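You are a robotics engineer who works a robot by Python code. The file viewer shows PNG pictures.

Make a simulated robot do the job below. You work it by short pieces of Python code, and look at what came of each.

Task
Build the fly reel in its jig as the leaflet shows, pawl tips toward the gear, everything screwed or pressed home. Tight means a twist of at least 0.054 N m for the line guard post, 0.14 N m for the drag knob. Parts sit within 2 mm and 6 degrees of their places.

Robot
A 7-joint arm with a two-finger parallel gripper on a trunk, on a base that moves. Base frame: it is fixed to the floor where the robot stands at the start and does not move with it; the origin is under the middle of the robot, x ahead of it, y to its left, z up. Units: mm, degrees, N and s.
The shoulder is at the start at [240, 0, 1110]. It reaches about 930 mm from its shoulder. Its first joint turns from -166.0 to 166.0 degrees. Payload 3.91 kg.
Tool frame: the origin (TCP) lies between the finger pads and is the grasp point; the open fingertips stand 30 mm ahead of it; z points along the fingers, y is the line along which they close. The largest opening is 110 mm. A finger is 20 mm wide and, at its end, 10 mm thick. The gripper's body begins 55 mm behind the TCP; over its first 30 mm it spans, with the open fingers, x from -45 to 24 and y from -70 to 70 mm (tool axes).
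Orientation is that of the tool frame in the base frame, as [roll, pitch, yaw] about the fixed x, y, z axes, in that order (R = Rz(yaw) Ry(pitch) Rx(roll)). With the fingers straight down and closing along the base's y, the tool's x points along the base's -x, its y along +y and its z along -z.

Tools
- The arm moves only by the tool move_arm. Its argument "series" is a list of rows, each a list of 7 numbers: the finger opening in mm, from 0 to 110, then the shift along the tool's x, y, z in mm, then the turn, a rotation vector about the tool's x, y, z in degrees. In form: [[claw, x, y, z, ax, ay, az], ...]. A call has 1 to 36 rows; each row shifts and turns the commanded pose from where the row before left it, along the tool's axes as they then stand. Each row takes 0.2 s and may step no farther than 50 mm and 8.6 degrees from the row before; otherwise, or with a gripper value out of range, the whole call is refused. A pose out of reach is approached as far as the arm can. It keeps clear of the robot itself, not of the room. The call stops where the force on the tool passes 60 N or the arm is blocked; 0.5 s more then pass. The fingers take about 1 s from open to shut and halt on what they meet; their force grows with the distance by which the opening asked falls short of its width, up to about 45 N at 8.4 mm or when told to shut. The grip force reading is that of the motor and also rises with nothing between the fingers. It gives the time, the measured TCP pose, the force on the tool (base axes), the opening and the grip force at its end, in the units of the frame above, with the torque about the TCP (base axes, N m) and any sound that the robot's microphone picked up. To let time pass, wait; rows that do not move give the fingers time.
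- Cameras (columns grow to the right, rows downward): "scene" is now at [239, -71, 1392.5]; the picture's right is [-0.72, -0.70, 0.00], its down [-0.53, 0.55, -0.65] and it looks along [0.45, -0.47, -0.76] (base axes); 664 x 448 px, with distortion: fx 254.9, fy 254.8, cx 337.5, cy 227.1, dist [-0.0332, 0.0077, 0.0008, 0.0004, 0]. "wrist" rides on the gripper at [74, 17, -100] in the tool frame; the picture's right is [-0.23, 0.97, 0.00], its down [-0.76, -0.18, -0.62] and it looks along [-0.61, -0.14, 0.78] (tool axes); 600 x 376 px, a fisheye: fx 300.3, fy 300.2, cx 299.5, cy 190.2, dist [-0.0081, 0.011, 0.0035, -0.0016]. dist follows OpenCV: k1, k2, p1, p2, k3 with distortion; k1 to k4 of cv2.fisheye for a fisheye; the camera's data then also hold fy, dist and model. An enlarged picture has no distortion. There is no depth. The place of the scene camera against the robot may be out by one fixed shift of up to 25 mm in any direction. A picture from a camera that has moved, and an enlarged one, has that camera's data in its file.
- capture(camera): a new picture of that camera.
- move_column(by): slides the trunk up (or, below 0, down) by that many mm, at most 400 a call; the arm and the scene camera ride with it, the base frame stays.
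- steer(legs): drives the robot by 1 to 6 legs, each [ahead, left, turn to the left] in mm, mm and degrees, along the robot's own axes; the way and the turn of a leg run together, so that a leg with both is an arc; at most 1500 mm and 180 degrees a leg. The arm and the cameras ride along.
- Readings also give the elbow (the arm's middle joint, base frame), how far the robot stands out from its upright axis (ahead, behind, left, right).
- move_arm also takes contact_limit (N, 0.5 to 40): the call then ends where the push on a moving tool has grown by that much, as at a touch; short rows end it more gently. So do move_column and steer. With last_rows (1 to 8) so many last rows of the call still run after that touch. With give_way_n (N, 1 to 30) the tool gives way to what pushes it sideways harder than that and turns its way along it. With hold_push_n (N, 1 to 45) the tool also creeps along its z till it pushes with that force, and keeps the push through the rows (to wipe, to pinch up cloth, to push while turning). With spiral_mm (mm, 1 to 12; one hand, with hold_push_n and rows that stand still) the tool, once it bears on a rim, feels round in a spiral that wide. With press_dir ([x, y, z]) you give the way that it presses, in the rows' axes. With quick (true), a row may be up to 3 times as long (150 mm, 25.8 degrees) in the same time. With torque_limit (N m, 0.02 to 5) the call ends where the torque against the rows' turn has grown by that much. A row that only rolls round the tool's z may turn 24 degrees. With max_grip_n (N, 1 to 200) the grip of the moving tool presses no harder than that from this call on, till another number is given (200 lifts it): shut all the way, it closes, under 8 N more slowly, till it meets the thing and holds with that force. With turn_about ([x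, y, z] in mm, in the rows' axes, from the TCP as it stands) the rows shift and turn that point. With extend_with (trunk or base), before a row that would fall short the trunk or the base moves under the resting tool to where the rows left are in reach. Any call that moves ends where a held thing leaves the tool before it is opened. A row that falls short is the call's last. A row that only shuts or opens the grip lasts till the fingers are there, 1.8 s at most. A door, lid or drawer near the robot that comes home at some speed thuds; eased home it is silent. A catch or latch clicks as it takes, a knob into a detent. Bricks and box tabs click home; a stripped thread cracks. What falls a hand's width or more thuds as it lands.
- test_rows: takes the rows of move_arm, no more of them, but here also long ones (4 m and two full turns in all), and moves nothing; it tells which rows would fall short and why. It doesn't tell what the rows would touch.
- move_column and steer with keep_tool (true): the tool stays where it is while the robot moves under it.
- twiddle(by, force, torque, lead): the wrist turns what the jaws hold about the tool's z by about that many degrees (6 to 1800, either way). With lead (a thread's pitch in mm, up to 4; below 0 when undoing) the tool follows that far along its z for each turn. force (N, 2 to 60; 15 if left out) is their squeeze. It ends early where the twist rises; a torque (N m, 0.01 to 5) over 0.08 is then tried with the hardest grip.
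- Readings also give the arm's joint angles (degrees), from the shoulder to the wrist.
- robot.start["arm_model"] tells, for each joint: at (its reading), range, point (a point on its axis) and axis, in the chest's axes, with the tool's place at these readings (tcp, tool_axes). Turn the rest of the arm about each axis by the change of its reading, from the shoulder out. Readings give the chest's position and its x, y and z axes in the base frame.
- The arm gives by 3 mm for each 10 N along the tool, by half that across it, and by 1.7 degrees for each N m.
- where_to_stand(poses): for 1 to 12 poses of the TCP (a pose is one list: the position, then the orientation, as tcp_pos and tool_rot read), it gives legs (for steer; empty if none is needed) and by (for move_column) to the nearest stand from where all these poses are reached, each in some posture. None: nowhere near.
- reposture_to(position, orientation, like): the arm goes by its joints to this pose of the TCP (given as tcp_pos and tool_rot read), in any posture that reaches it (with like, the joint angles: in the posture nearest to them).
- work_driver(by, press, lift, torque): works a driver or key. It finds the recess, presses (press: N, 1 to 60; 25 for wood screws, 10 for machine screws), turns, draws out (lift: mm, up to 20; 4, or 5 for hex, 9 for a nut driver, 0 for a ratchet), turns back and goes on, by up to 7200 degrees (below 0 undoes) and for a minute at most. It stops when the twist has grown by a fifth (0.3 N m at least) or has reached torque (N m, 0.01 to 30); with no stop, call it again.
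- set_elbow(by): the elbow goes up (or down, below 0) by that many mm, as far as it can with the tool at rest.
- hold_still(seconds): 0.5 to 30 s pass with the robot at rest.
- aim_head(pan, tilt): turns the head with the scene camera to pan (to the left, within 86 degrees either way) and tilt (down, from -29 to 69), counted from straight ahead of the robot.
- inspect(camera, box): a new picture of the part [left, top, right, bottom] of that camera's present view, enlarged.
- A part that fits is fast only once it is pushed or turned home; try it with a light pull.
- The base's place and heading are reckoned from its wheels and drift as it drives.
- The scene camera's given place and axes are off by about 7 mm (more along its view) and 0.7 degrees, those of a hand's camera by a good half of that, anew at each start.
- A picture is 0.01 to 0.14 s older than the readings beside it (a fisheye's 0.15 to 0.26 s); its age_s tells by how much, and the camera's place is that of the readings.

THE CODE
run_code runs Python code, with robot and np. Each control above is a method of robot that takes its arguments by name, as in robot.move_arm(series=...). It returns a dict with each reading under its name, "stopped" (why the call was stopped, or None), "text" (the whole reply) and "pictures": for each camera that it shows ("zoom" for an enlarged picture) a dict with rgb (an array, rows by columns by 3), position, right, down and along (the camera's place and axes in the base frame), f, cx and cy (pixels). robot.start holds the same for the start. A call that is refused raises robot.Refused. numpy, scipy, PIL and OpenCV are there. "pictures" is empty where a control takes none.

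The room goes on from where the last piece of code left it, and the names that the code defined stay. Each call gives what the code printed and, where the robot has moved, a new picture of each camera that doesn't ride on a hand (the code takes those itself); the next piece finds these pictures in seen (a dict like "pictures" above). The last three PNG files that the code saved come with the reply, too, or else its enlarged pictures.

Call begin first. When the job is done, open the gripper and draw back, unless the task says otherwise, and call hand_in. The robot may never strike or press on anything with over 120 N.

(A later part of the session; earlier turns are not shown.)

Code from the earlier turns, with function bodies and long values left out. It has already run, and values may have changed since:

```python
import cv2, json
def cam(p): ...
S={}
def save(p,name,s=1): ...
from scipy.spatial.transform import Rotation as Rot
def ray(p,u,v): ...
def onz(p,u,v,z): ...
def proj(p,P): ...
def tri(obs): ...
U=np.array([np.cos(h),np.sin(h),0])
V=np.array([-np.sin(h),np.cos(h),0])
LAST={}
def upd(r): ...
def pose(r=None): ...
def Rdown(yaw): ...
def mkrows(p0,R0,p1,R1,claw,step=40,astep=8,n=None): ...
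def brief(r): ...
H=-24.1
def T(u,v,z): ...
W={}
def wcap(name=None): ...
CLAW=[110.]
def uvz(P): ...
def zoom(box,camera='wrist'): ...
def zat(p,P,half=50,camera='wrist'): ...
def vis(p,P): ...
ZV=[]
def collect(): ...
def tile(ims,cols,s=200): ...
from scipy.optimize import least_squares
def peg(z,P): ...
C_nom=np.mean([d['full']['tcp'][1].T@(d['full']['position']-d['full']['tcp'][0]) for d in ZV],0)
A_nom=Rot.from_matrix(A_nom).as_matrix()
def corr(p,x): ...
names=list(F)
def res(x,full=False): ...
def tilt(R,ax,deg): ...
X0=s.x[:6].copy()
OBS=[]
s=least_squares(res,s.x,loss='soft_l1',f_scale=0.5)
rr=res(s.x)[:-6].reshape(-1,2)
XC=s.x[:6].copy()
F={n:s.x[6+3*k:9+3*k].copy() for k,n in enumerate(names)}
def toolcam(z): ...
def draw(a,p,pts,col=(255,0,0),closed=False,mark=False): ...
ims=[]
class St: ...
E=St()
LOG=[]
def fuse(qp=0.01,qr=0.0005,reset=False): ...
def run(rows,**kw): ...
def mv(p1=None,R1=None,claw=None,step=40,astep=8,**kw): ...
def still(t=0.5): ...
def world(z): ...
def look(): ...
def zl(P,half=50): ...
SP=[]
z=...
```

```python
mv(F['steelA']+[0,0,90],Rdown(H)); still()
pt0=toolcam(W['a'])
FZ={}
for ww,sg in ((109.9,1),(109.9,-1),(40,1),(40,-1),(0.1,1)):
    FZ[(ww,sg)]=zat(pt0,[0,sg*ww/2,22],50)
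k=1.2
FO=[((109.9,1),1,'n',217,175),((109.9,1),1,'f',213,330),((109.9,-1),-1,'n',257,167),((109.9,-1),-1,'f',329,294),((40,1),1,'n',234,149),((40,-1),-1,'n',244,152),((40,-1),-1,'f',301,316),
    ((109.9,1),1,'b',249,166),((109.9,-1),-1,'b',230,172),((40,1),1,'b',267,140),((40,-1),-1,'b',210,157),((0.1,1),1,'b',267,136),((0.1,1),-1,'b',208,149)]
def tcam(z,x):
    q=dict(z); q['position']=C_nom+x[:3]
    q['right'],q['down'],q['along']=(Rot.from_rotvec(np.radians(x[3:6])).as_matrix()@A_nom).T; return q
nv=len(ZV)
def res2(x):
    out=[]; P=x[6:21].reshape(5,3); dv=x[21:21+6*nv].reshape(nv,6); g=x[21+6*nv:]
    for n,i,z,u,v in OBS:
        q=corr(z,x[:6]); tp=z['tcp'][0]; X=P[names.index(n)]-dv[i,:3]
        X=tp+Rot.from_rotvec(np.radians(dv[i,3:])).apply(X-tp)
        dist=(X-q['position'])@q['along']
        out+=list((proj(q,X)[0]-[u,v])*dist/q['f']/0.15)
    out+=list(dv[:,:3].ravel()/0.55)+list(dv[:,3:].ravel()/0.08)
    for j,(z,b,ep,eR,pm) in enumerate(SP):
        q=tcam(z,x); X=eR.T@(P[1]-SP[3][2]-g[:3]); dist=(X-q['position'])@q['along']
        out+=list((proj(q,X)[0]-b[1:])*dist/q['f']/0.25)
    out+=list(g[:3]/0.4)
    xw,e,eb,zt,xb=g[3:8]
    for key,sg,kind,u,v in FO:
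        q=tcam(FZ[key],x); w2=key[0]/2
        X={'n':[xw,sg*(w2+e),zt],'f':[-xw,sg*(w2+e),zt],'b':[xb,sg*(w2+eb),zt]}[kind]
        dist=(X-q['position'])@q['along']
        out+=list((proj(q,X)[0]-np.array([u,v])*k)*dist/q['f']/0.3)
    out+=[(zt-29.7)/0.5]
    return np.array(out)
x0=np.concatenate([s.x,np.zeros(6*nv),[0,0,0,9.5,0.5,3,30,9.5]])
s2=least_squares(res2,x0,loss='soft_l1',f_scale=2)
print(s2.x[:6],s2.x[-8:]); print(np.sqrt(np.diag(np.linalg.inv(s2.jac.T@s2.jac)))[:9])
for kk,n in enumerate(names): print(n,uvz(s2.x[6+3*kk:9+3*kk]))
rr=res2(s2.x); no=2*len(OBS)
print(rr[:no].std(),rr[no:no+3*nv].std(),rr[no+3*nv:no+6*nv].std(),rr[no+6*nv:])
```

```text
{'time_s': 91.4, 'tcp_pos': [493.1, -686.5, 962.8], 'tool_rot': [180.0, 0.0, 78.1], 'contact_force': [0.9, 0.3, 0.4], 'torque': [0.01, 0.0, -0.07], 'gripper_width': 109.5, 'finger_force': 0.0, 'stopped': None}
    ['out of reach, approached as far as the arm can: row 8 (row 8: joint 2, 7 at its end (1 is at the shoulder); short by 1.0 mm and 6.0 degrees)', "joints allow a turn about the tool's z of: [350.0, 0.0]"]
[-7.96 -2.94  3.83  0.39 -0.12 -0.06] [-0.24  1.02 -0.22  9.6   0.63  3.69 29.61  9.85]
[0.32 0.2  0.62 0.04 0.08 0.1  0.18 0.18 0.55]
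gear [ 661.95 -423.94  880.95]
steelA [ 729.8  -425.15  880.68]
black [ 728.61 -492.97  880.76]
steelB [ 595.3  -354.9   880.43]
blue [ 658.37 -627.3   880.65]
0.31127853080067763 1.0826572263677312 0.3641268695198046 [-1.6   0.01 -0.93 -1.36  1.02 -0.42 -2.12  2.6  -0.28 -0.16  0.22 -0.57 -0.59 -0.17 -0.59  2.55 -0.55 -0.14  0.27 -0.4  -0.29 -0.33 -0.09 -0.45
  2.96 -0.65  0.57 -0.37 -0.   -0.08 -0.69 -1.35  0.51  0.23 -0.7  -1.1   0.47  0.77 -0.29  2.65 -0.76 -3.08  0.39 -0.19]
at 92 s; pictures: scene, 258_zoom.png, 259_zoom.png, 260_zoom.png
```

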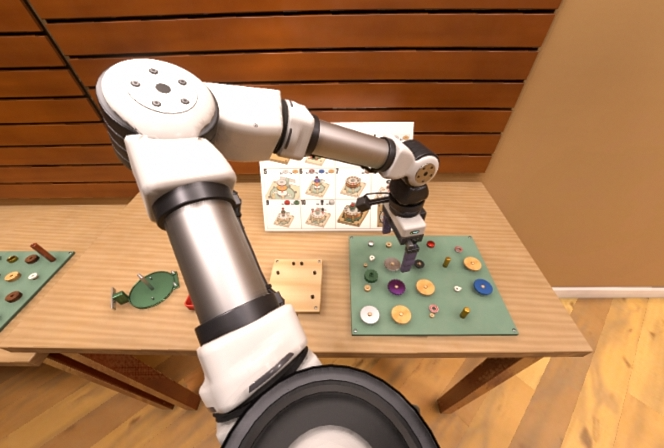

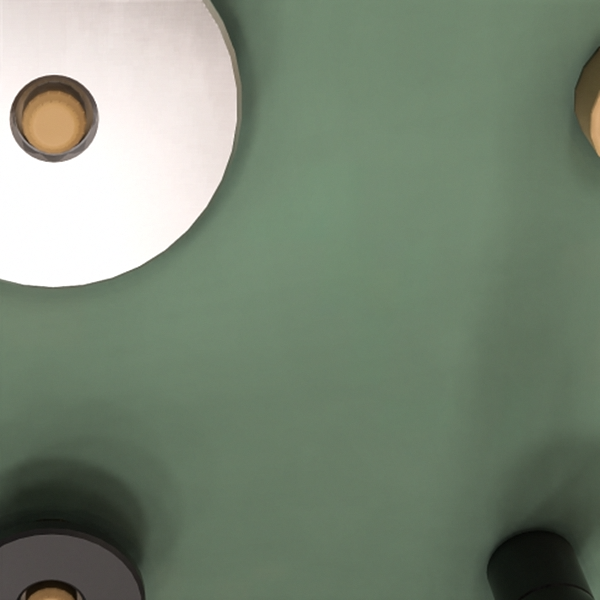

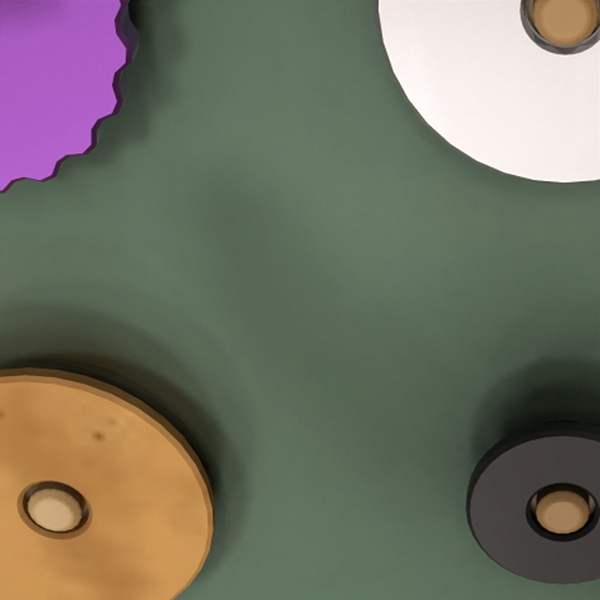

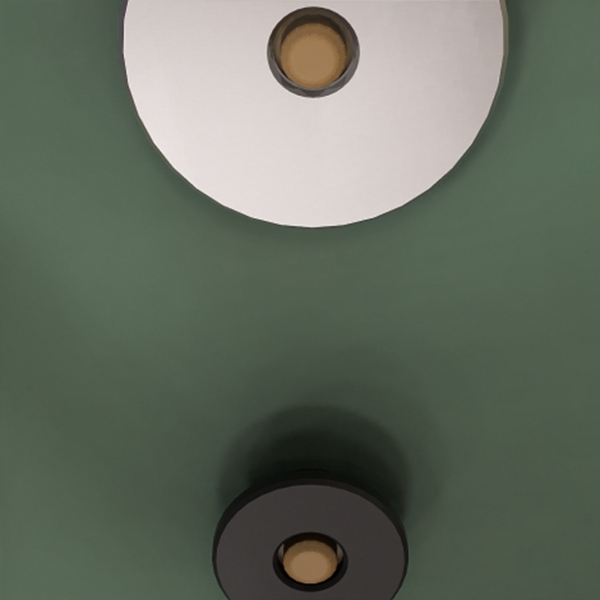

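```python
XC=s2.x[:6].copy(); F={n:s2.x[6+3*k:9+3*k].copy() for k,n in enumerate(names)}
def yawof(R=None):
    R=E.R if R is None else R
    return np.degrees(np.arctan2(-R[1,0],-R[0,0]))-H
E.yaw=yawof()%360; print(E.yaw)
def go(P=None,yaw=None,claw=None,step=40,ystep=15,**kw):
    # vertical tool; yaw is unwrapped, relative to the bench
    if claw is not None: CLAW[0]=claw
    P=E.p.copy() if P is None else np.array(P,float)
    y0=yawof(); y0+=360*round((E.yaw-y0)/360); y1=y0 if yaw is None else yaw
    D=np.linalg.norm(P-E.p)
    n=max(1,int(np.ceil(D/step)),int(np.ceil(abs(y1-y0)/7.5)))
    rows=[];p,R=E.p.copy(),E.R.copy()
    for i in range(1,n+1):
        p1=E.p+(P-E.p)*i/n; R1=Rdown(H+y0+(y1-y0)*i/n)
        rows+=mkrows(p,R,p1,R1,CLAW[0],n=1); p,R=p1,R1
    while rows:
        r=run(rows[:36],**kw); rows=rows[36:]
        if r['stopped'] or 'out of reach' in r['text']:
            brief(r); break
    y=yawof(); E.yaw=y+360*round((y1-y)/360)
    return r
go(E.p+[0,0,40],0); print(LAST['joint angles'],LAST['elbow'])
r=upd(robot.set_elbow(by=1180-LAST['elbow'][2])); print(LAST['joint angles'],LAST['elbow']); fuse(reset=True)
go(T(690,-200,990),0); still(); brief(LAST)
p=look(); W['j1']=p; save(p,'w.png',1.5)
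```

```text
282.2
[-39.8, 97.0, 78.6, 116.8, 78.5, 96.6, 101.8] [536.4, -330.7, 1159.5]
[-40.4, 99.9, 80.6, 116.9, 76.9, 93.6, 102.3] [533.5, -328.5, 1179.8]
{'time_s': 103.2, 'tcp_pos': [549.4, -463.2, 991.4], 'tool_rot': [179.7, 0.0, 155.8], 'contact_force': [0.1, 0.0, 0.7], 'torque': [0.02, 0.02, 0.01], 'gripper_width': 109.5, 'finger_force': 0.1, 'stopped': None}
    ['mean force: [0.2, 0.01, 0.19]']
at 103 s; pictures: scene, w.png
```

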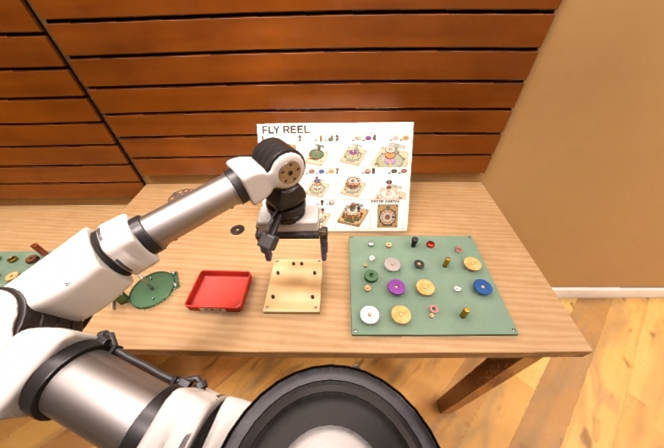

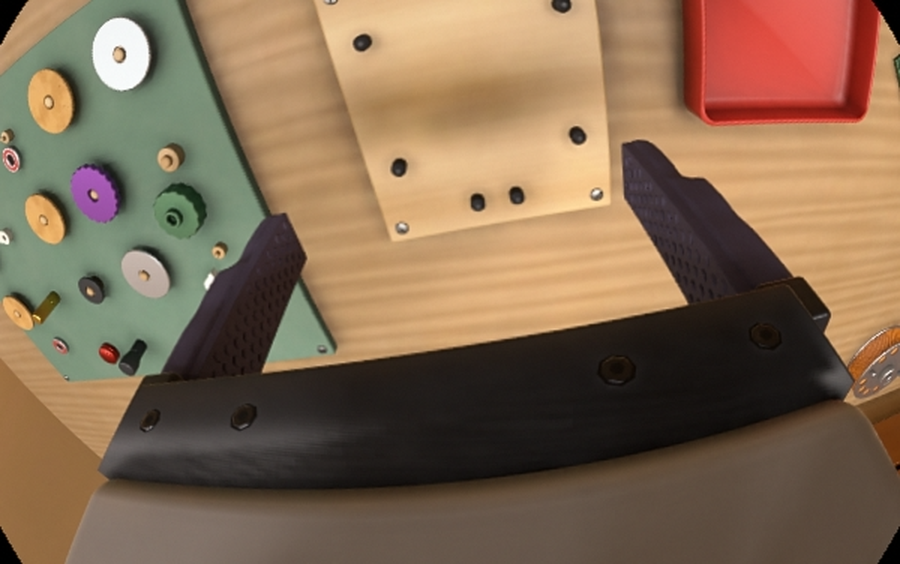

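```python
def ortho(p,c,half,z,res=0.2,grid=10):
    # top view; up = +u (away from robot), right = -v
    n=int(2*half/res); a=(np.arange(n)-(n-1)/2)*res
    uu=c[0]-a[:,None]+0*a[None,:]; vv=c[1]-a[None,:]+0*a[:,None]
    P=uu[...,None]*U+vv[...,None]*V+np.array([0,0,z])
    uv=proj_fast(p,P.reshape(-1,3)).reshape(n,n,2).astype(np.float32)
    im=cv2.remap(p['rgb'],uv[...,0],uv[...,1],cv2.INTER_CUBIC)
    if grid:
        for g in np.arange(np.ceil((c[0]-half)/grid)*grid,c[0]+half,grid):
            y=int(round((c[0]-g)/res+(n-1)/2)); cv2.line(im,(0,y),(8,y),(255,0,0),1); cv2.putText(im,'%g'%g,(10,y+4),0,0.35,(255,0,0),1)
        for g in np.arange(np.ceil((c[1]-half)/grid)*grid,c[1]+half,grid):
            x=int(round((c[1]-g)/res+(n-1)/2)); cv2.line(im,(x,0),(x,8),(255,0,0),1); cv2.putText(im,'%g'%g,(x-14,20),0,0.35,(255,0,0),1)
    return im
def proj_fast(p,P):
    if p.get('dist') is not None: return proj(p,P)
    Q=P-np.array(p['position']); zc=Q@p['along']
    return np.stack([p['f']*(Q@p['right'])/zc+p['cx'],p['f']*(Q@p['down'])/zc+p['cy']],1)
go(T(660,-200,985),0); still(); W['j1']=zl(T(675,-200,878),125); 
go(T(680,-200,985),180); still(); W['j2']=zl(T(670,-200,878),125)
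save(W['j1'],'z1.png',1.5);save(W['j2'],'z2.png',1.5)
print(W['j1']['rgb'].shape)
```

```text
(600, 600, 3)
at 110 s; pictures: scene, z1.png, z2.png
```

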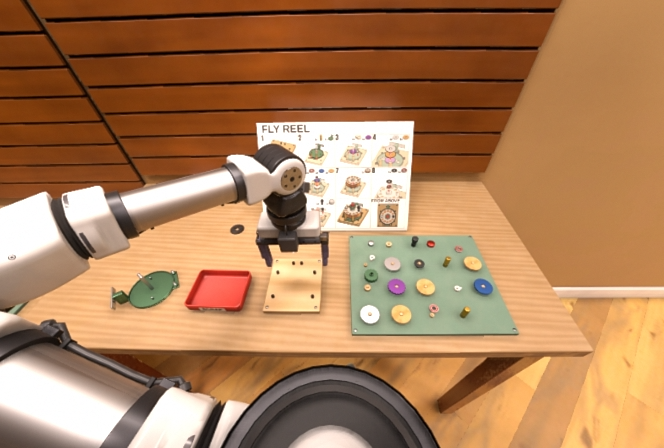

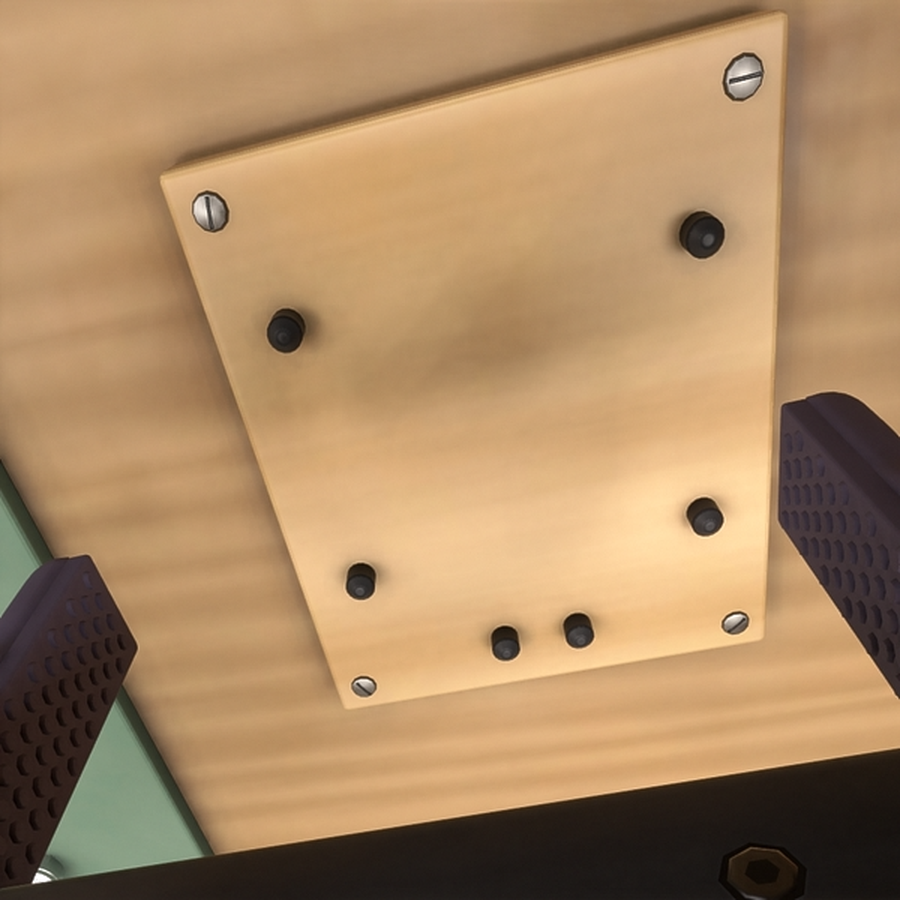

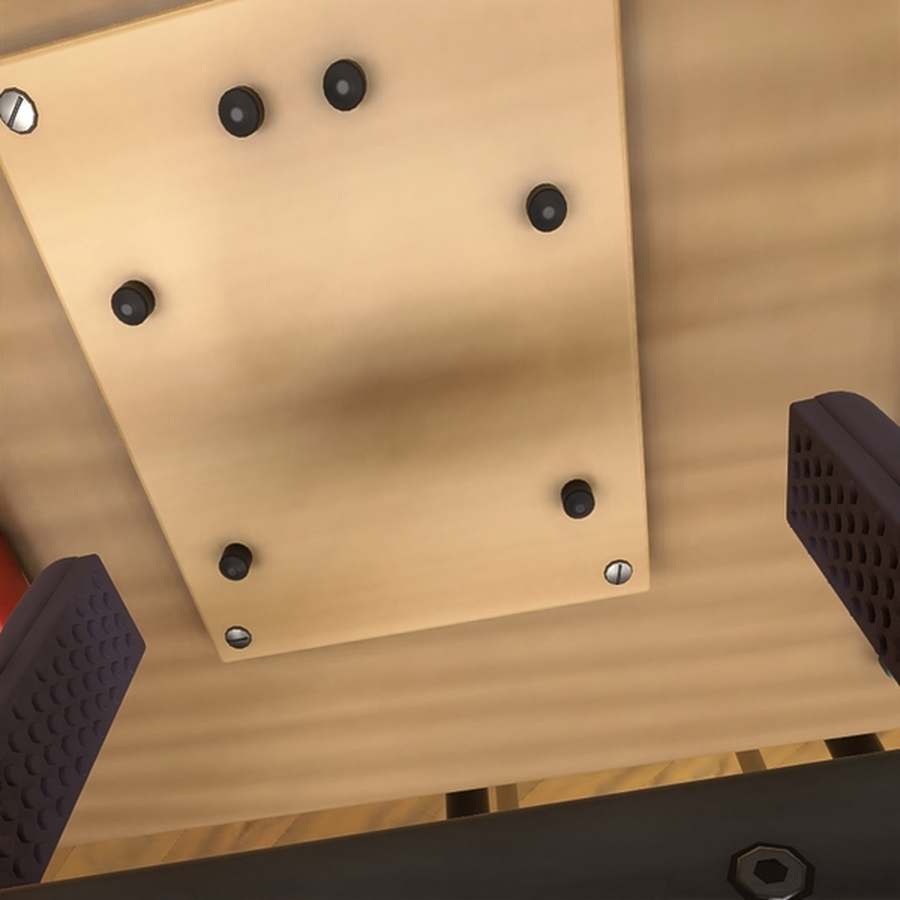

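```python
def sc(a,s): return ((a[0]+.5)/s-.5,(a[1]+.5)/s-.5)
JP={}
for n,a,b in [('nr',(284,338),(579,508)),('nl',(707,240),(231,571)),('fr',(360,590),(548,212)),('fl',(707,524),(126,309)),('tr',(507,653),(343,87)),('tl',(581,639),(236,114)),('snr',(210,211),(618,572)),('snl',(743,76),(237,637)),('sfl',(735,622),(18,110))]:
    X,e=tri([(W['j1'],*sc(a,1.5)),(W['j2'],*sc(b,1.5))]); JP[n]=uvz(X); print(n,uvz(X),e)
print('centre',np.mean([JP[k] for k in('nr','nl','fr','fl')],0),(JP['tr']+JP['tl'])/2)
print(uvz(onz(S['e'],153,289,875)),uvz(onz(S['e'],293.5,285,880)))
go(T(660,0,1020),100); go(T(670,130,1020),100); still(); brief(LAST); print(LAST['joint angles'],LAST['elbow'])
p=look(); save(p,'w.png',1.5)
```

```text
nr [ 642.76 -228.4   883.5 ] [0.07, 0.07]
nl [ 644.37 -137.07  882.16] [0.25, 0.25]
fr [ 708.85 -229.84  882.75] [0.18, 0.18]
fl [ 710.61 -138.43  881.6 ] [0.36, 0.36]
tr [ 738.03 -195.15  882.6 ] [0.31, 0.31]
tl [ 738.52 -174.06  881.8 ] [0.11, 0.11]
snr [ 616.93 -237.14  874.88] [0.13, 0.13]
snl [ 618.84 -127.39  873.5 ] [0.29, 0.29]
sfl [ 748.65 -129.94  873.15] [0.17, 0.17]
centre [ 676.65 -183.44  882.5 ] [ 738.27 -184.61  882.2 ]
[682.41 153.51 875.  ] [ 691.21 -181.53  880.  ]
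{'time_s': 114.8, 'tcp_pos': [665.0, -153.5, 1017.9], 'tool_rot': [-180.0, 0.3, -104.1], 'contact_force': [-0.1, -0.7, 0.2], 'torque': [0.02, 0.0, 0.0], 'gripper_width': 109.5, 'finger_force': 0.1, 'stopped': None}
    ['mean force: [0.1, -0.01, 0.06]']
[-97.5, 97.6, 80.7, 92.8, 82.1, 98.8, 83.5] [319.5, -61.9, 1161.9]
at 115 s; pictures: scene, w.png
```

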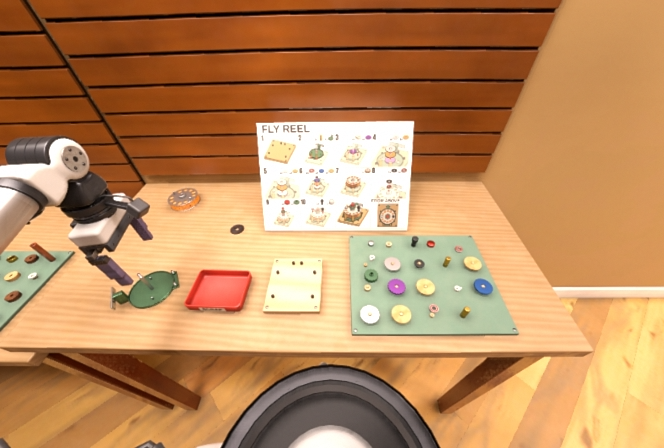

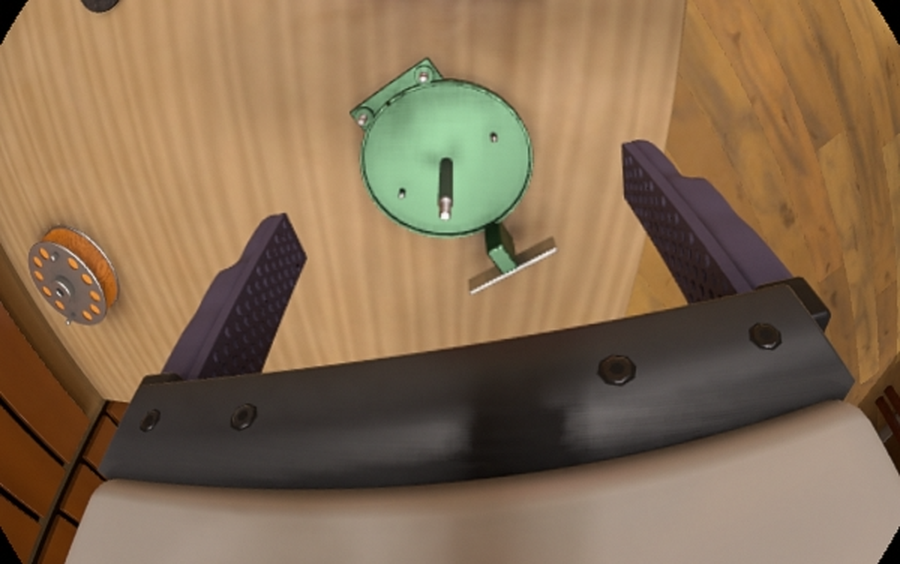

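```python
for ep,eR,(pm,Rm),odd in LOG: print(uvz(pm-ep),uvz(np.degrees(Rot.from_matrix(Rm@eR.T).as_rotvec())),odd)
print(uvz(onz(p,446/1.5,160/1.5,866)))
```

```text
[1.11 0.01 1.67] [ 0.   0.4 -0.3] False
[-0.85 -0.19  1.22] [-0.21  0.07 -0.  ] False
[-0.53 -2.17  1.06] [ 0.1 -0.1  0. ] False
[-0.27 -1.15  0.66] [-0.21 -0.21  0.1 ] False
[1.   0.46 0.65] [ 0.1 -0.1  0.3] False
[ 0.5  -1.52 -0.94] [ 0.14 -0.   -0.1 ] False
[0.59 0.3  0.09] [ 0.   0.2 -0.1] False
[-0.08  0.87 -0.02] [-0.14  0.   -0.4 ] False
[ 0.78 -0.47 -8.33] [ -0.   -0.  -77.8] True
[ 0.53 -0.2   1.51] [-0.37  0.21  0.05] False
[-0.19 -1.07  1.84] [-0.01 -0.11 -0.22] False
[-0.44  2.23  0.8 ] [ 0.   0.1 -0.2] False
[ 0.87 -0.97 -0.6 ] [ 0.3 -0.  -0.1] False
[-0.06 -0.76 -0.9 ] [0.2 0.2 0.4] False
[0.53 2.32 0.6 ] [ 0.2   0.03 -0.2 ] False
[-0.12  1.05 -1.9 ] [0.18 0.13 0.  ] False
[675.8  167.96 866.  ]
at 115 s; pictures: none, as the robot has not moved
```

```python
def fuse(qp=0.01,reset=False,**k):
    pm,Rm=pose()
    if reset or np.linalg.norm(pm-E.p)>4: E.p=pm.copy(); E.vp=0.33
    else:
        E.vp+=qp; k=E.vp/(E.vp+0.33); E.p=E.p+k*(pm-E.p); E.vp*=1-k
    E.R=Rm
def run(rows,**kw):
    r=upd(robot.move_arm(series=rows,**kw)); CLAW[0]=rows[-1][0]
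    L=0;A=0
    for w in rows:
        E.p=E.p+E.R@np.array(w[1:4],float); E.R=E.R@Rot.from_rotvec(np.radians(w[4:7])).as_matrix()
        L+=np.linalg.norm(w[1:4]); A+=np.linalg.norm(w[4:7])
    odd=bool(r['stopped']) or 'out of reach' in r['text'] or 'hold_push_n' in kw or 'give_way_n' in kw
    LOG.append((E.p.copy(),E.R.copy(),pose(),odd,L,A))
    if odd: fuse(reset=True)
    elif L>0.4 or A>0.2: fuse(qp=min(0.9,0.08+0.012*L+0.02*A)**2)
    else: E.R=pose()[1]
    return r
fuse(reset=True)
go(T(676,165,1000),118); still(); W['f1']=zl(T(672,178,880),85)
go(T(672,175,1000),28); still(); W['f2']=zl(T(672,178,880),85)
save(W['f1'],'z1.png',1.5);save(W['f2'],'z2.png',1.5); print(LAST['joint angles'])
```

```text
[-95.5, 94.4, 80.8, 84.4, 86.3, 99.8, 162.6]
at 120 s; pictures: scene, z1.png, z2.png
```

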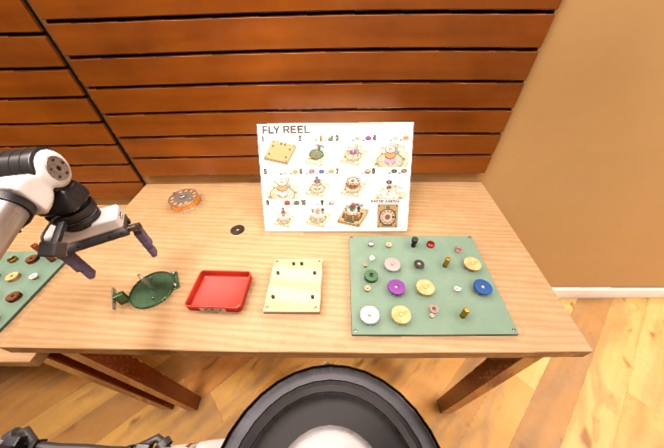

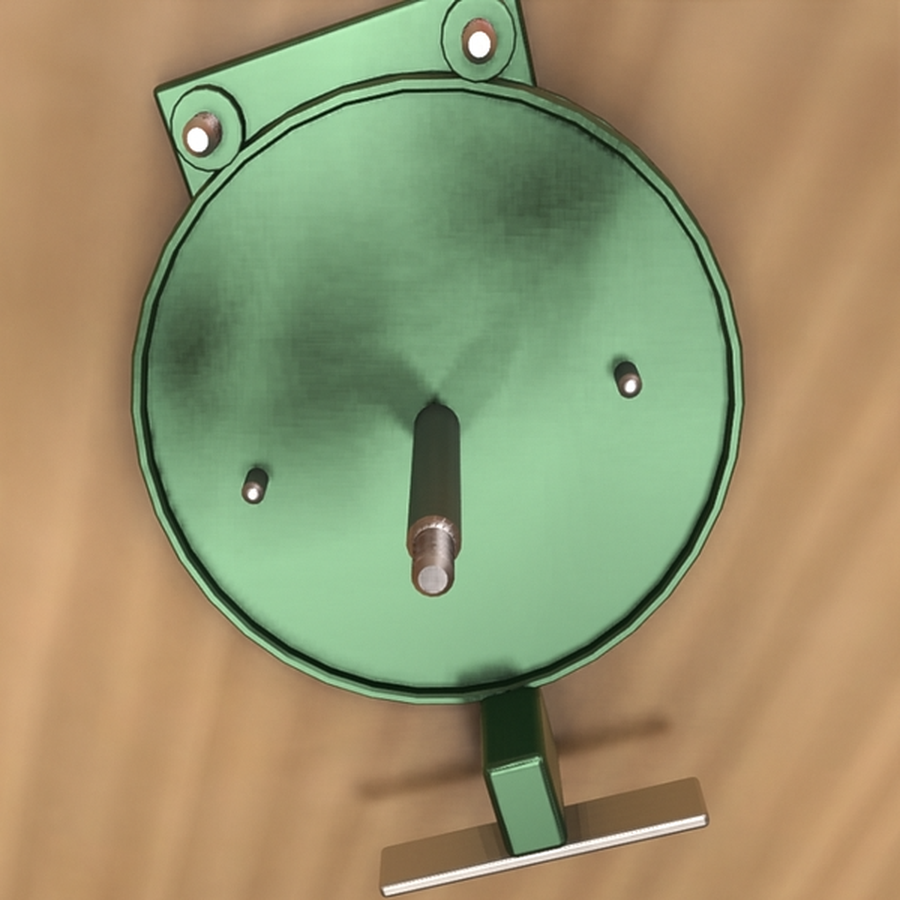

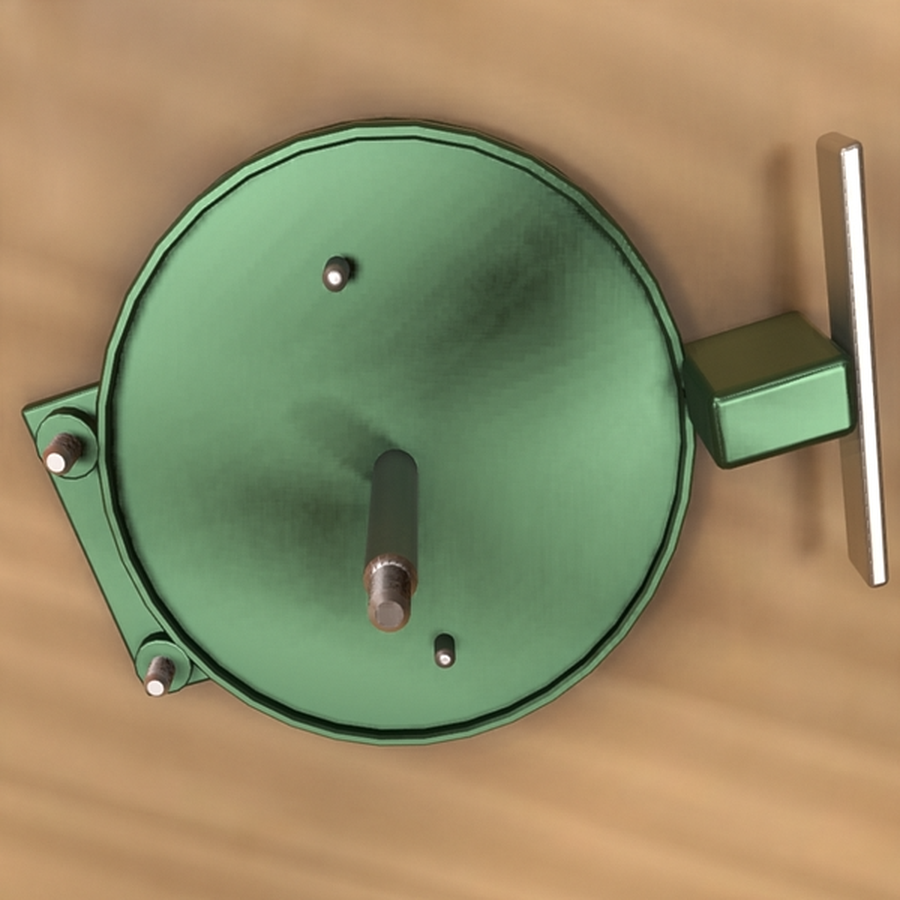

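```python
FP={}
for n,a,b in [('sp',(432,580),(389,613)),('pinL',(630,385),(334,277)),('pinR',(253,493),(445,659)),('stL',(479,44),(57,462)),('stR',(197,139),(155,688)),('ftL',(706,820),(850,149)),('ftR',(385,891),(879,582)),('nkL',(541,757),(720,402)),('nkR',(487,770),(725,466))]:
    X,e=tri([(W['f1'],*sc(a,1.5)),(W['f2'],*sc(b,1.5))]); FP[n]=uvz(X); print(n,uvz(X),e)
for a,b in (('pinL','pinR'),('stL','stR'),('ftL','ftR'),('nkL','nkR')):
    d=FP[a]-FP[b]; print(a,np.linalg.norm(d),np.degrees(np.arctan2(d[1],d[0]))-90,(FP[a]+FP[b])/2)
d=(FP['ftL']+FP['ftR']-FP['stL']-FP['stR'])/2; print(np.degrees(np.arctan2(d[1],d[0])))
save(np.hstack([ortho(W['f1'],(672,178),75,866,0.25),ortho(W['f2'],(672,178),75,866,0.25)]),'t.png')
```

```text
sp [675.59 171.06 926.55] [0.18, 0.18]
pinL [647.45 153.94 870.06] [0.11, 0.11]
pinR [703.8  187.74 870.93] [0.03, 0.03]
stL [684.69 115.4  875.96] [0.09, 0.09]
stR [720.51 136.78 876.93] [0.14, 0.14]
ftL [611.16 217.9  890.76] [0.11, 0.11]
ftR [664.27 249.7  890.87] [0.14, 0.14]
nkL [644.92 213.25 891.52] [0.46, 0.46]
nkR [653.37 217.78 892.09] [0.15, 0.15]
pinL 65.71351350283398 -239.038313246286 [675.62 170.84 870.49]
stL 41.72592861035166 -239.17007671447834 [702.6  126.09 876.44]
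ftL 61.907086982205854 -239.0836454572147 [637.71 233.8  890.82]
nkL 9.603430287871149 -241.77519638265125 [649.15 215.52 891.81]
121.06443369789693
at 120 s; pictures: t.png
```

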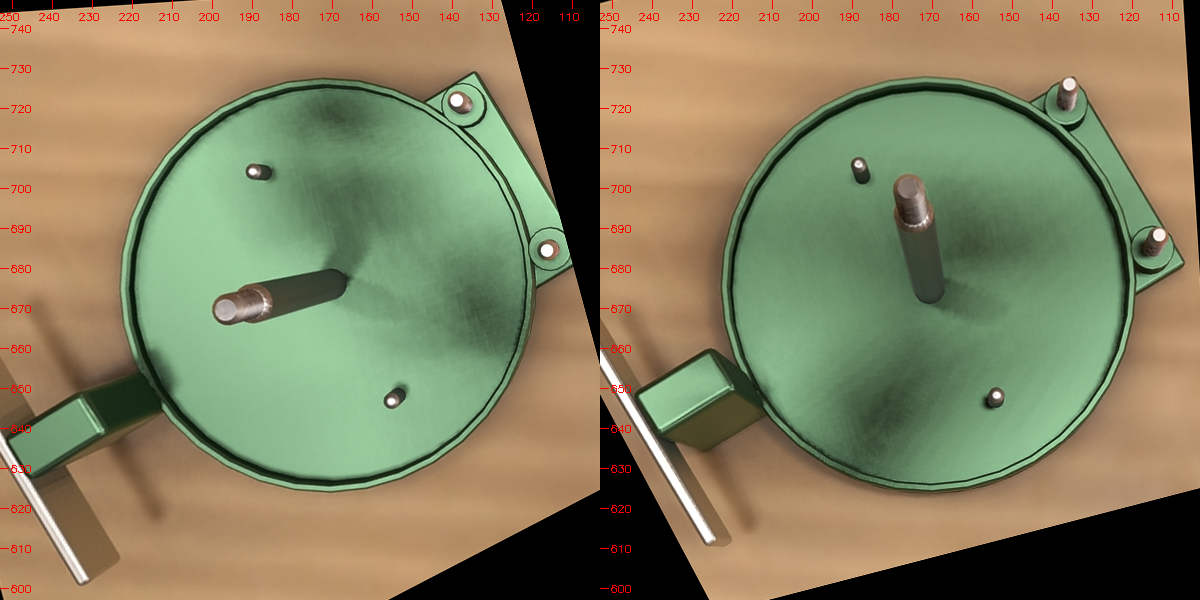

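```python
def circ(P,r,n=48):
    t=np.linspace(0,2*np.pi,n,endpoint=False); return np.array(P,float)+r*np.stack([np.cos(t),np.sin(t),0*t],1)
def tool(P): return E.R.T@(np.array(P)-E.p)
def wld(q): return E.p+E.R@np.array(q,float)
def ov(z,circles=(),marks=(),s=1.5):
    q=dict(z); a=cv2.resize(z['rgb'],None,fx=s,fy=s,interpolation=cv2.INTER_CUBIC)
    q['f']=z['f']*s;q['cx']=(z['cx']+.5)*s-.5;q['cy']=(z['cy']+.5)*s-.5
    for c in circles: draw(a,q,circ(c[0],c[1]),c[2] if len(c)>2 else (255,0,0),True)
    if len(marks): draw(a,q,marks,(0,255,255),mark=True)
    return a
SPF=T(675.6,171.0,926.5)
go(T(675.6,171,1000),211,claw=40); go(T(675.6,171,964),211); still(); brief(LAST)
z=zl(SPF-[0,0,15],50); save(ov(z,[(SPF,2),(SPF,3),(SPF-[0,0,61],4)]),'z1.png'); print(tool(SPF))
```

```text
{'time_s': 126.1, 'tcp_pos': [685.4, -122.0, 965.4], 'tool_rot': [179.9, -0.4, 6.7], 'contact_force': [-0.4, -0.5, -0.2], 'torque': [-0.01, -0.02, 0.0], 'gripper_width': 39.6, 'finger_force': 0.0, 'stopped': None}
    ['mean force: [-0.12, 0.24, 0.01]']
[ 0.64 -1.15 38.37]
at 126 s; pictures: scene, z1.png
```

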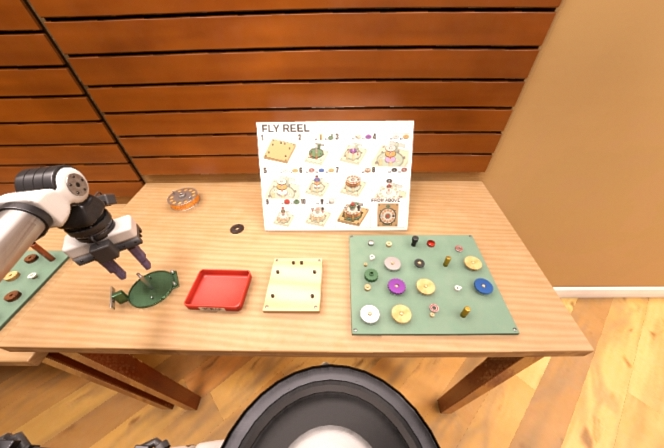

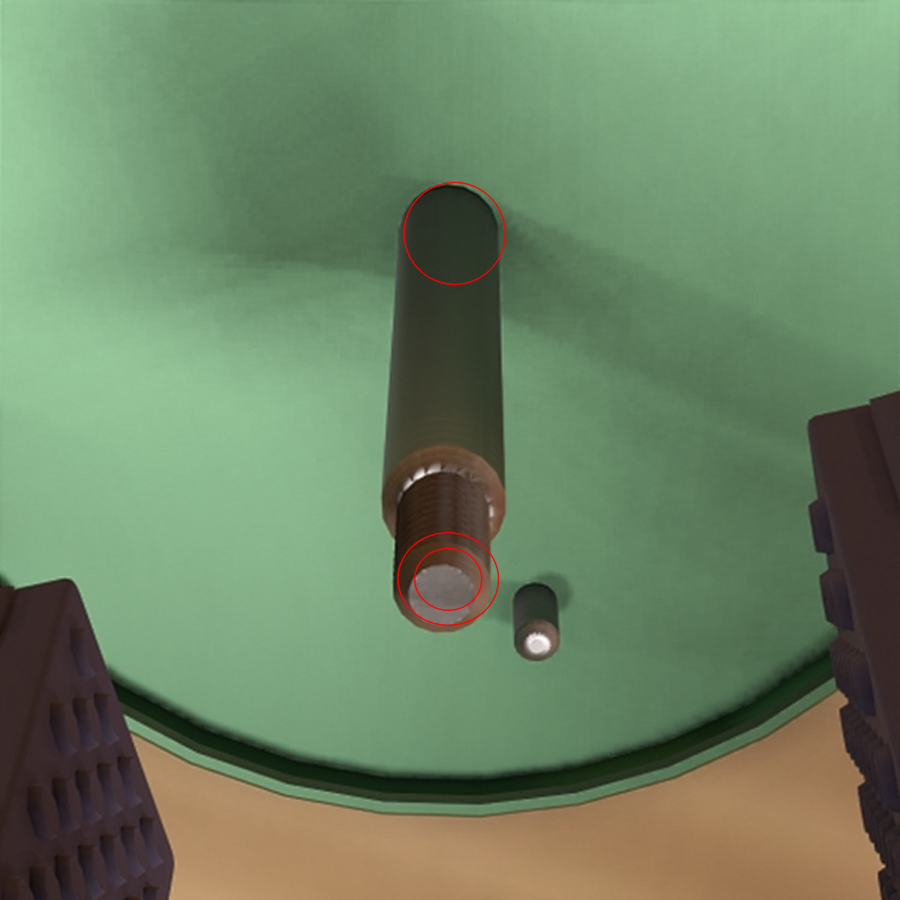

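```python
def pick(z,u,v,zz,s=1.5): return onz(z,*sc((u,v),s),zz)
SPF=pick(z,442,595,926.5); print(uvz(SPF))
def grip(w,force=None,n=1):
    kw={} if force is None else {'max_grip_n':force}
    r=run([[w,0,0,0,0,0,0]]*n,**kw); return r
go([SPF[0],SPF[1],925],211,step=20); go([SPF[0],SPF[1],914],211); still(); brief(LAST)
z=zl(SPF-[0,0,25],60); save(ov(z,[(SPF,2),(SPF,3),(SPF-[0,0,61],4)]),'z1.png'); print(tool(SPF))
```

```text
[674.51 171.01 926.5 ]
{'time_s': 128.0, 'tcp_pos': [685.0, -118.9, 914.6], 'tool_rot': [-179.9, 0.0, 6.7], 'contact_force': [-0.1, 0.1, 0.2], 'torque': [0.01, -0.01, 0.02], 'gripper_width': 39.6, 'finger_force': 0.1, 'stopped': None}
    ['mean force: [0.03, 0.29, -0.08]']
[  0.15   0.18 -12.37]
at 128 s; pictures: scene, z1.png
```

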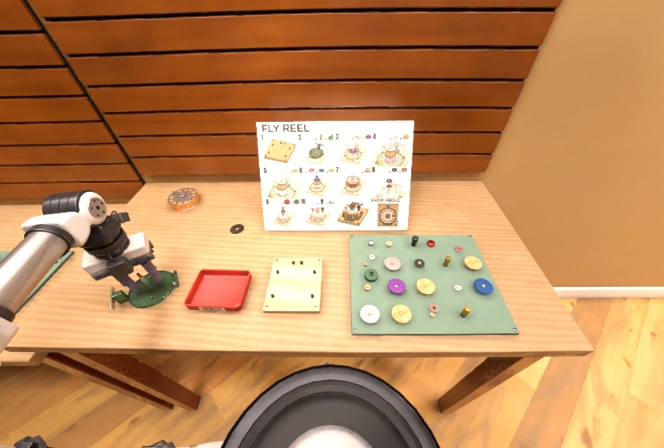

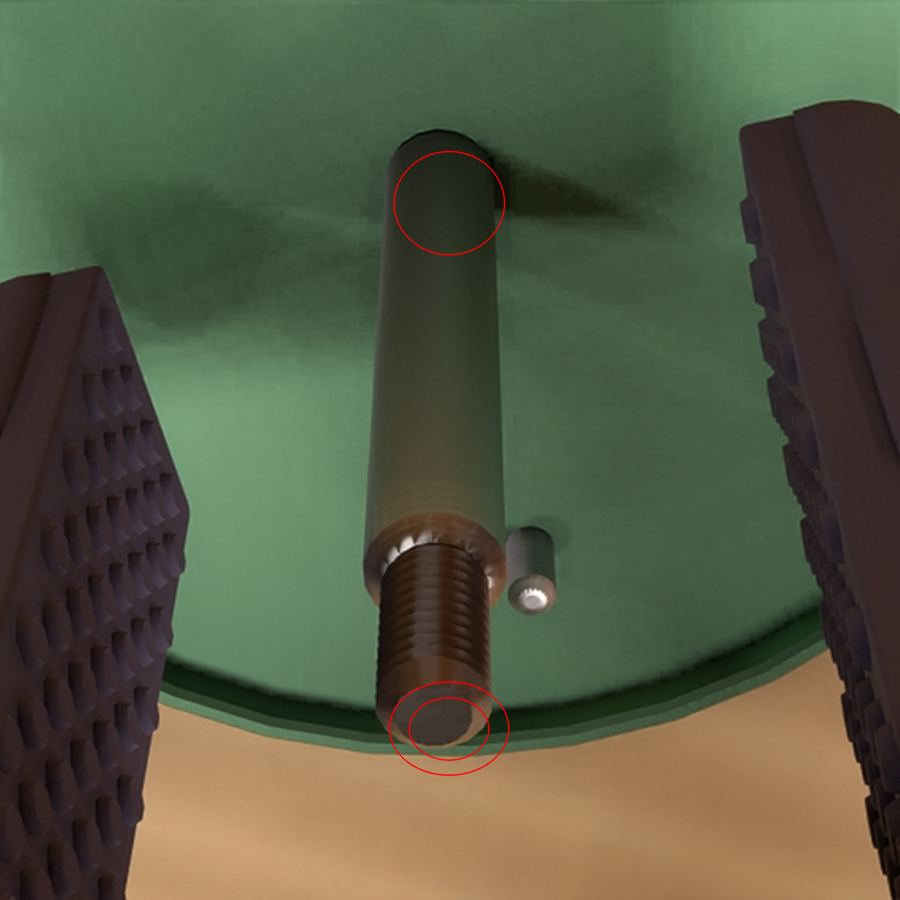

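```python
SPF=pick(z,434,716,926.5); print(tool(SPF))
go([SPF[0],SPF[1],E.p[2]],211)
grip(14); grip(0,40); still(); brief(LAST)
z0=zl(wld([0,0,45]),110)
go(E.p+[0,0,25],211,step=10); still(); brief(LAST)
z=zl(wld([0,0,45]),110); save(np.hstack([z0['rgb'],z['rgb']]),'z1.png')
print(uvz(z0['E'][0]),uvz(E.p))
```

```text
[  1.11  -0.35 -12.37]
{'time_s': 130.9, 'tcp_pos': [686.3, -118.5, 915.8], 'tool_rot': [180.0, 0.3, 7.2], 'contact_force': [0.3, 0.6, -0.6], 'torque': [0.03, 0.02, 0.0], 'gripper_width': 7.5, 'finger_force': 37.4, 'stopped': None}
    ['mean force: [-0.22, 0.17, -0.11]']
{'time_s': 132.4, 'tcp_pos': [687.9, -118.2, 939.0], 'tool_rot': [179.9, 0.0, 6.7], 'contact_force': [-0.6, -1.0, -0.7], 'torque': [0.03, 0.0, 0.0], 'gripper_width': 7.4, 'finger_force': 37.7, 'stopped': None}
    ['mean force: [0.07, -0.35, -1.86]']
[674.95 172.04 914.69] [675.46 172.44 939.52]
at 132 s; pictures: scene, z1.png
```

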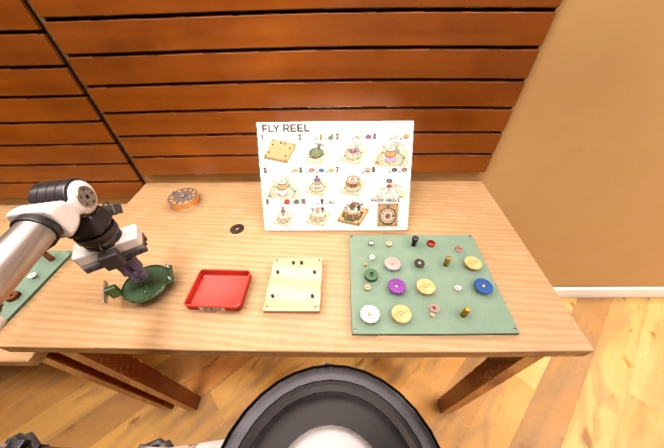

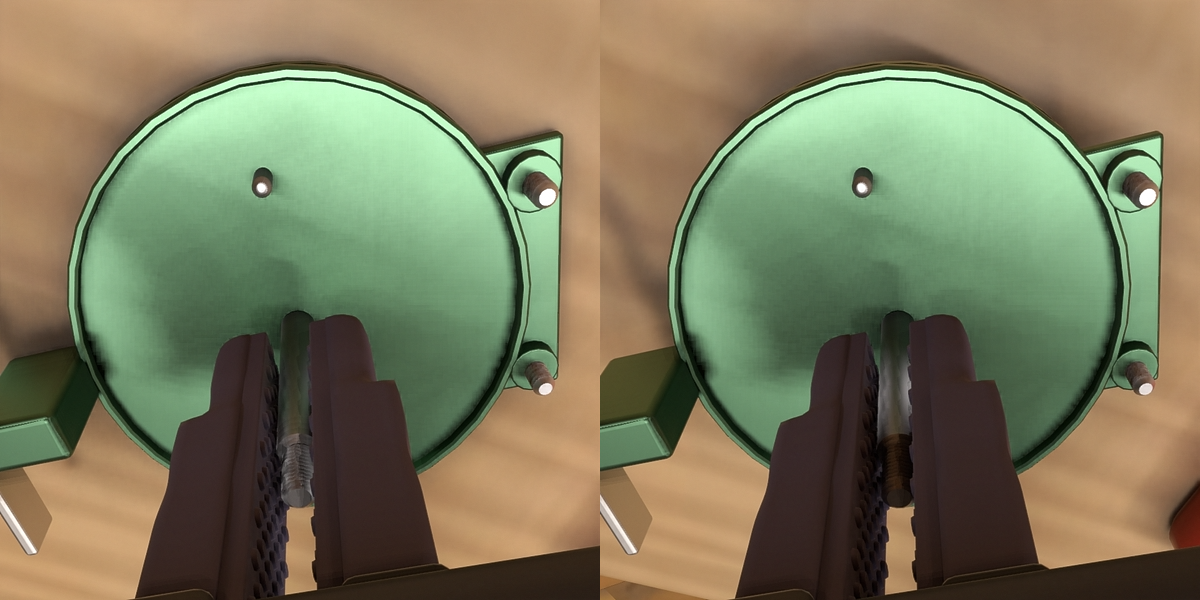

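```python
W['fh']=z0
FT={}
for n,a,zz in (('pin',(261,187),870.5),('st1',(547,197),876.4),('st2',(545,388),876.4)):
    FT[n]=z0['E'][1].T@(onz(z0,*a,zz)-z0['E'][0]); print(n,FT[n])
run([[0,0,0,-10,0,0,0]]*3); print(LAST['tool_rot'],LAST['tcp_pos'])
for a in (0.5,-0.5,0.5,-0.5,0.5,-0.5,0.5,-0.5):
    run([[0,0,0,0,0,0,a]]); print(LAST['tool_rot'],LAST['tcp_pos'])
```

```text
pin [32.64  0.06 44.08]
st1 [20.19 52.5  38.4 ]
st2 [-21.5   52.17  38.55]
[179.9, 0.0, 6.7] [687.6, -118.1, 968.1]
[180.0, 0.0, 6.3] [687.6, -117.9, 967.6]
[179.9, 0.0, 6.7] [687.7, -117.9, 967.9]
[179.9, 0.0, 6.3] [687.8, -117.9, 968.5]
[179.9, 0.0, 6.8] [687.9, -117.9, 968.2]
[179.8, 0.0, 6.2] [688.9, -118.2, 967.7]
[179.8, -0.1, 6.7] [688.8, -118.1, 968.1]
[179.8, 0.0, 6.4] [688.9, -118.1, 967.9]
[179.8, 0.0, 6.7] [689.0, -118.0, 967.3]
at 137 s; pictures: scene
```

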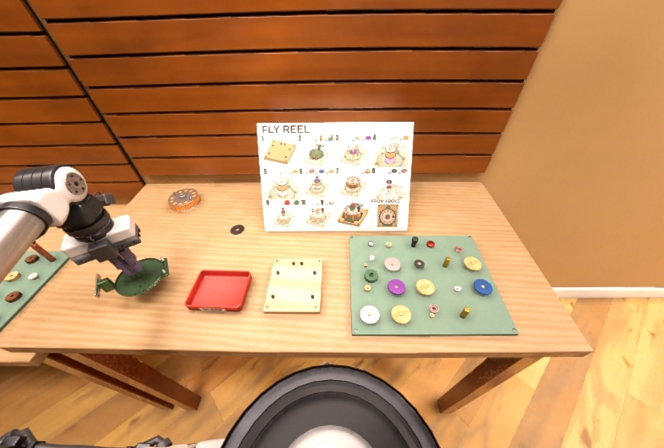

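```python
ref=None
for a in (3,-3,3,-3,3,-3,3,-3):
    run([[0,0,0,0,0,0,a]]); 
    sh=''
    if a<0:
        still(); g=cv2.cvtColor(zoom([420,20,520,120])['rgb'],cv2.COLOR_RGB2GRAY).astype(np.float32)
        if ref is None: ref=g
        sh=cv2.phaseCorrelate(ref,g,cv2.createHanningWindow(g.shape[::-1],cv2.CV_32F))
    print(LAST['tool_rot'],LAST['tcp_pos'],sh)
save(g.astype(np.uint8),'t.png')
```

```text
[180.0, 0.0, 3.8] [689.1, -118.1, 967.8] 
[179.9, -0.1, 6.9] [689.1, -118.2, 967.6] ((0.0, -5.684341886080802e-14), 1.0000000000019995)
[179.9, 0.0, 3.9] [688.8, -118.0, 967.9] 
[179.9, -0.1, 6.8] [688.9, -118.0, 967.2] ((1.8825395336441488, -0.5914515866304555), 0.49201939114464655)
[179.9, -0.1, 3.9] [687.9, -118.0, 966.6] 
[179.9, 0.0, 6.8] [687.6, -117.8, 967.1] ((0.962754283250888, -2.80902671927754), 0.37612835557725693)
[179.8, 0.0, 3.9] [688.1, -116.9, 968.5] 
[179.7, 0.0, 6.7] [687.3, -117.1, 967.2] ((0.0573616295466195, -4.604277179227665), 0.3152920890808105)
at 144 s; pictures: scene, t.png
```

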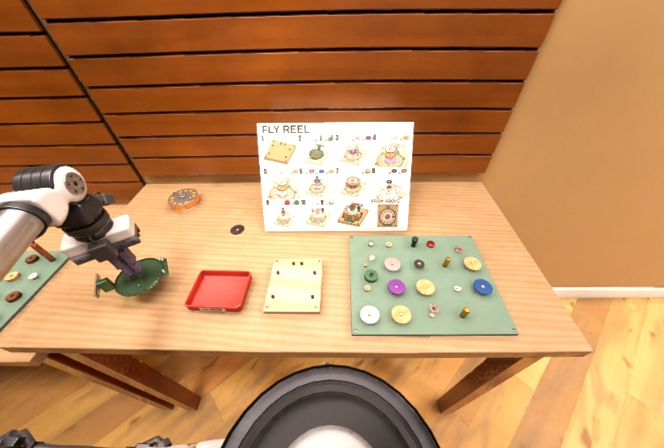

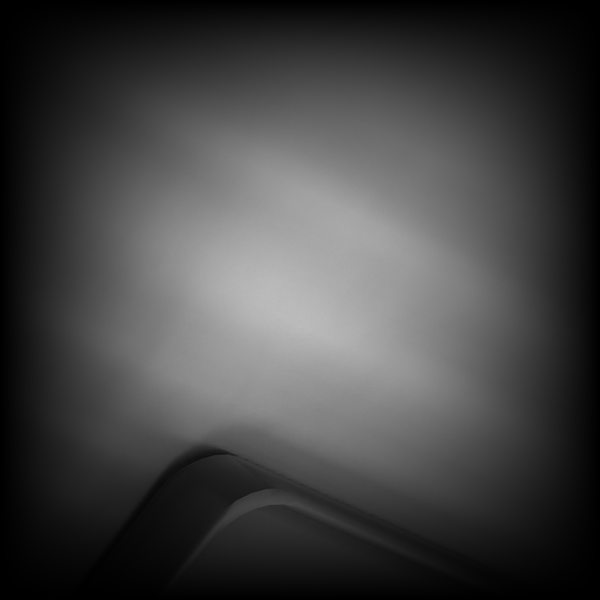

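```python
def fuse(qp=0.01,reset=False,kr=0.25,**k):
    pm,Rm=pose()
    if reset or np.linalg.norm(pm-E.p)>4: E.p=pm.copy(); E.vp=0.33
    else:
        E.vp+=qp; k=E.vp/(E.vp+0.4); E.p=E.p+k*(pm-E.p); E.vp*=1-k
    d=Rot.from_matrix(E.R.T@Rm).as_rotvec()
    if np.degrees(np.linalg.norm(d))>0.9: kr=1
    E.R=E.R@Rot.from_rotvec(kr*d).as_matrix()
def run(rows,**kw):
    r=upd(robot.move_arm(series=rows,**kw)); CLAW[0]=rows[-1][0]
    L=0;A=0
    for w in rows:
        E.p=E.p+E.R@np.array(w[1:4],float); E.R=E.R@Rot.from_rotvec(np.radians(w[4:7])).as_matrix()
        L+=np.linalg.norm(w[1:4]); A+=np.linalg.norm(w[4:7])
    odd=bool(r['stopped']) or 'out of reach' in r['text'] or 'hold_push_n' in kw or 'give_way_n' in kw
    LOG.append((E.p.copy(),E.R.copy(),pose(),odd,L,A))
    if odd: fuse(reset=True,kr=0.5)
    elif L>2 or A>2: fuse(qp=min(0.6,0.05+0.004*L+0.005*A)**2,kr=0.3 if L+A>40 else 0.08)
    return r
JC=T(676.65,-183.44,873)
go([E.p[0],E.p[1],990],211,step=15)
go(T(676.6,-183.4,990),89,step=20)
go(T(676.6,-183.4,946),89,step=15); still(); brief(LAST)
z=zl(wld([0,0,55]),125)
pins=[T(*JP[k][:2],882.3) for k in('nr','nl','fr','fl','tr','tl')]
save(ov(z,[(p,1.2) for p in pins],[wld(q) for q in FT.values()]),'z1.png')
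```

```text
{'time_s': 150.3, 'tcp_pos': [541.1, -443.8, 945.9], 'tool_rot': [-180.0, 0.2, -115.1], 'contact_force': [-0.2, 0.5, -1.5], 'torque': [0.03, -0.01, -0.02], 'gripper_width': 7.4, 'finger_force': 37.8, 'stopped': None}
    ['mean force: [0.26, 0.13, -0.96]']
at 150 s; pictures: scene, z1.png
```

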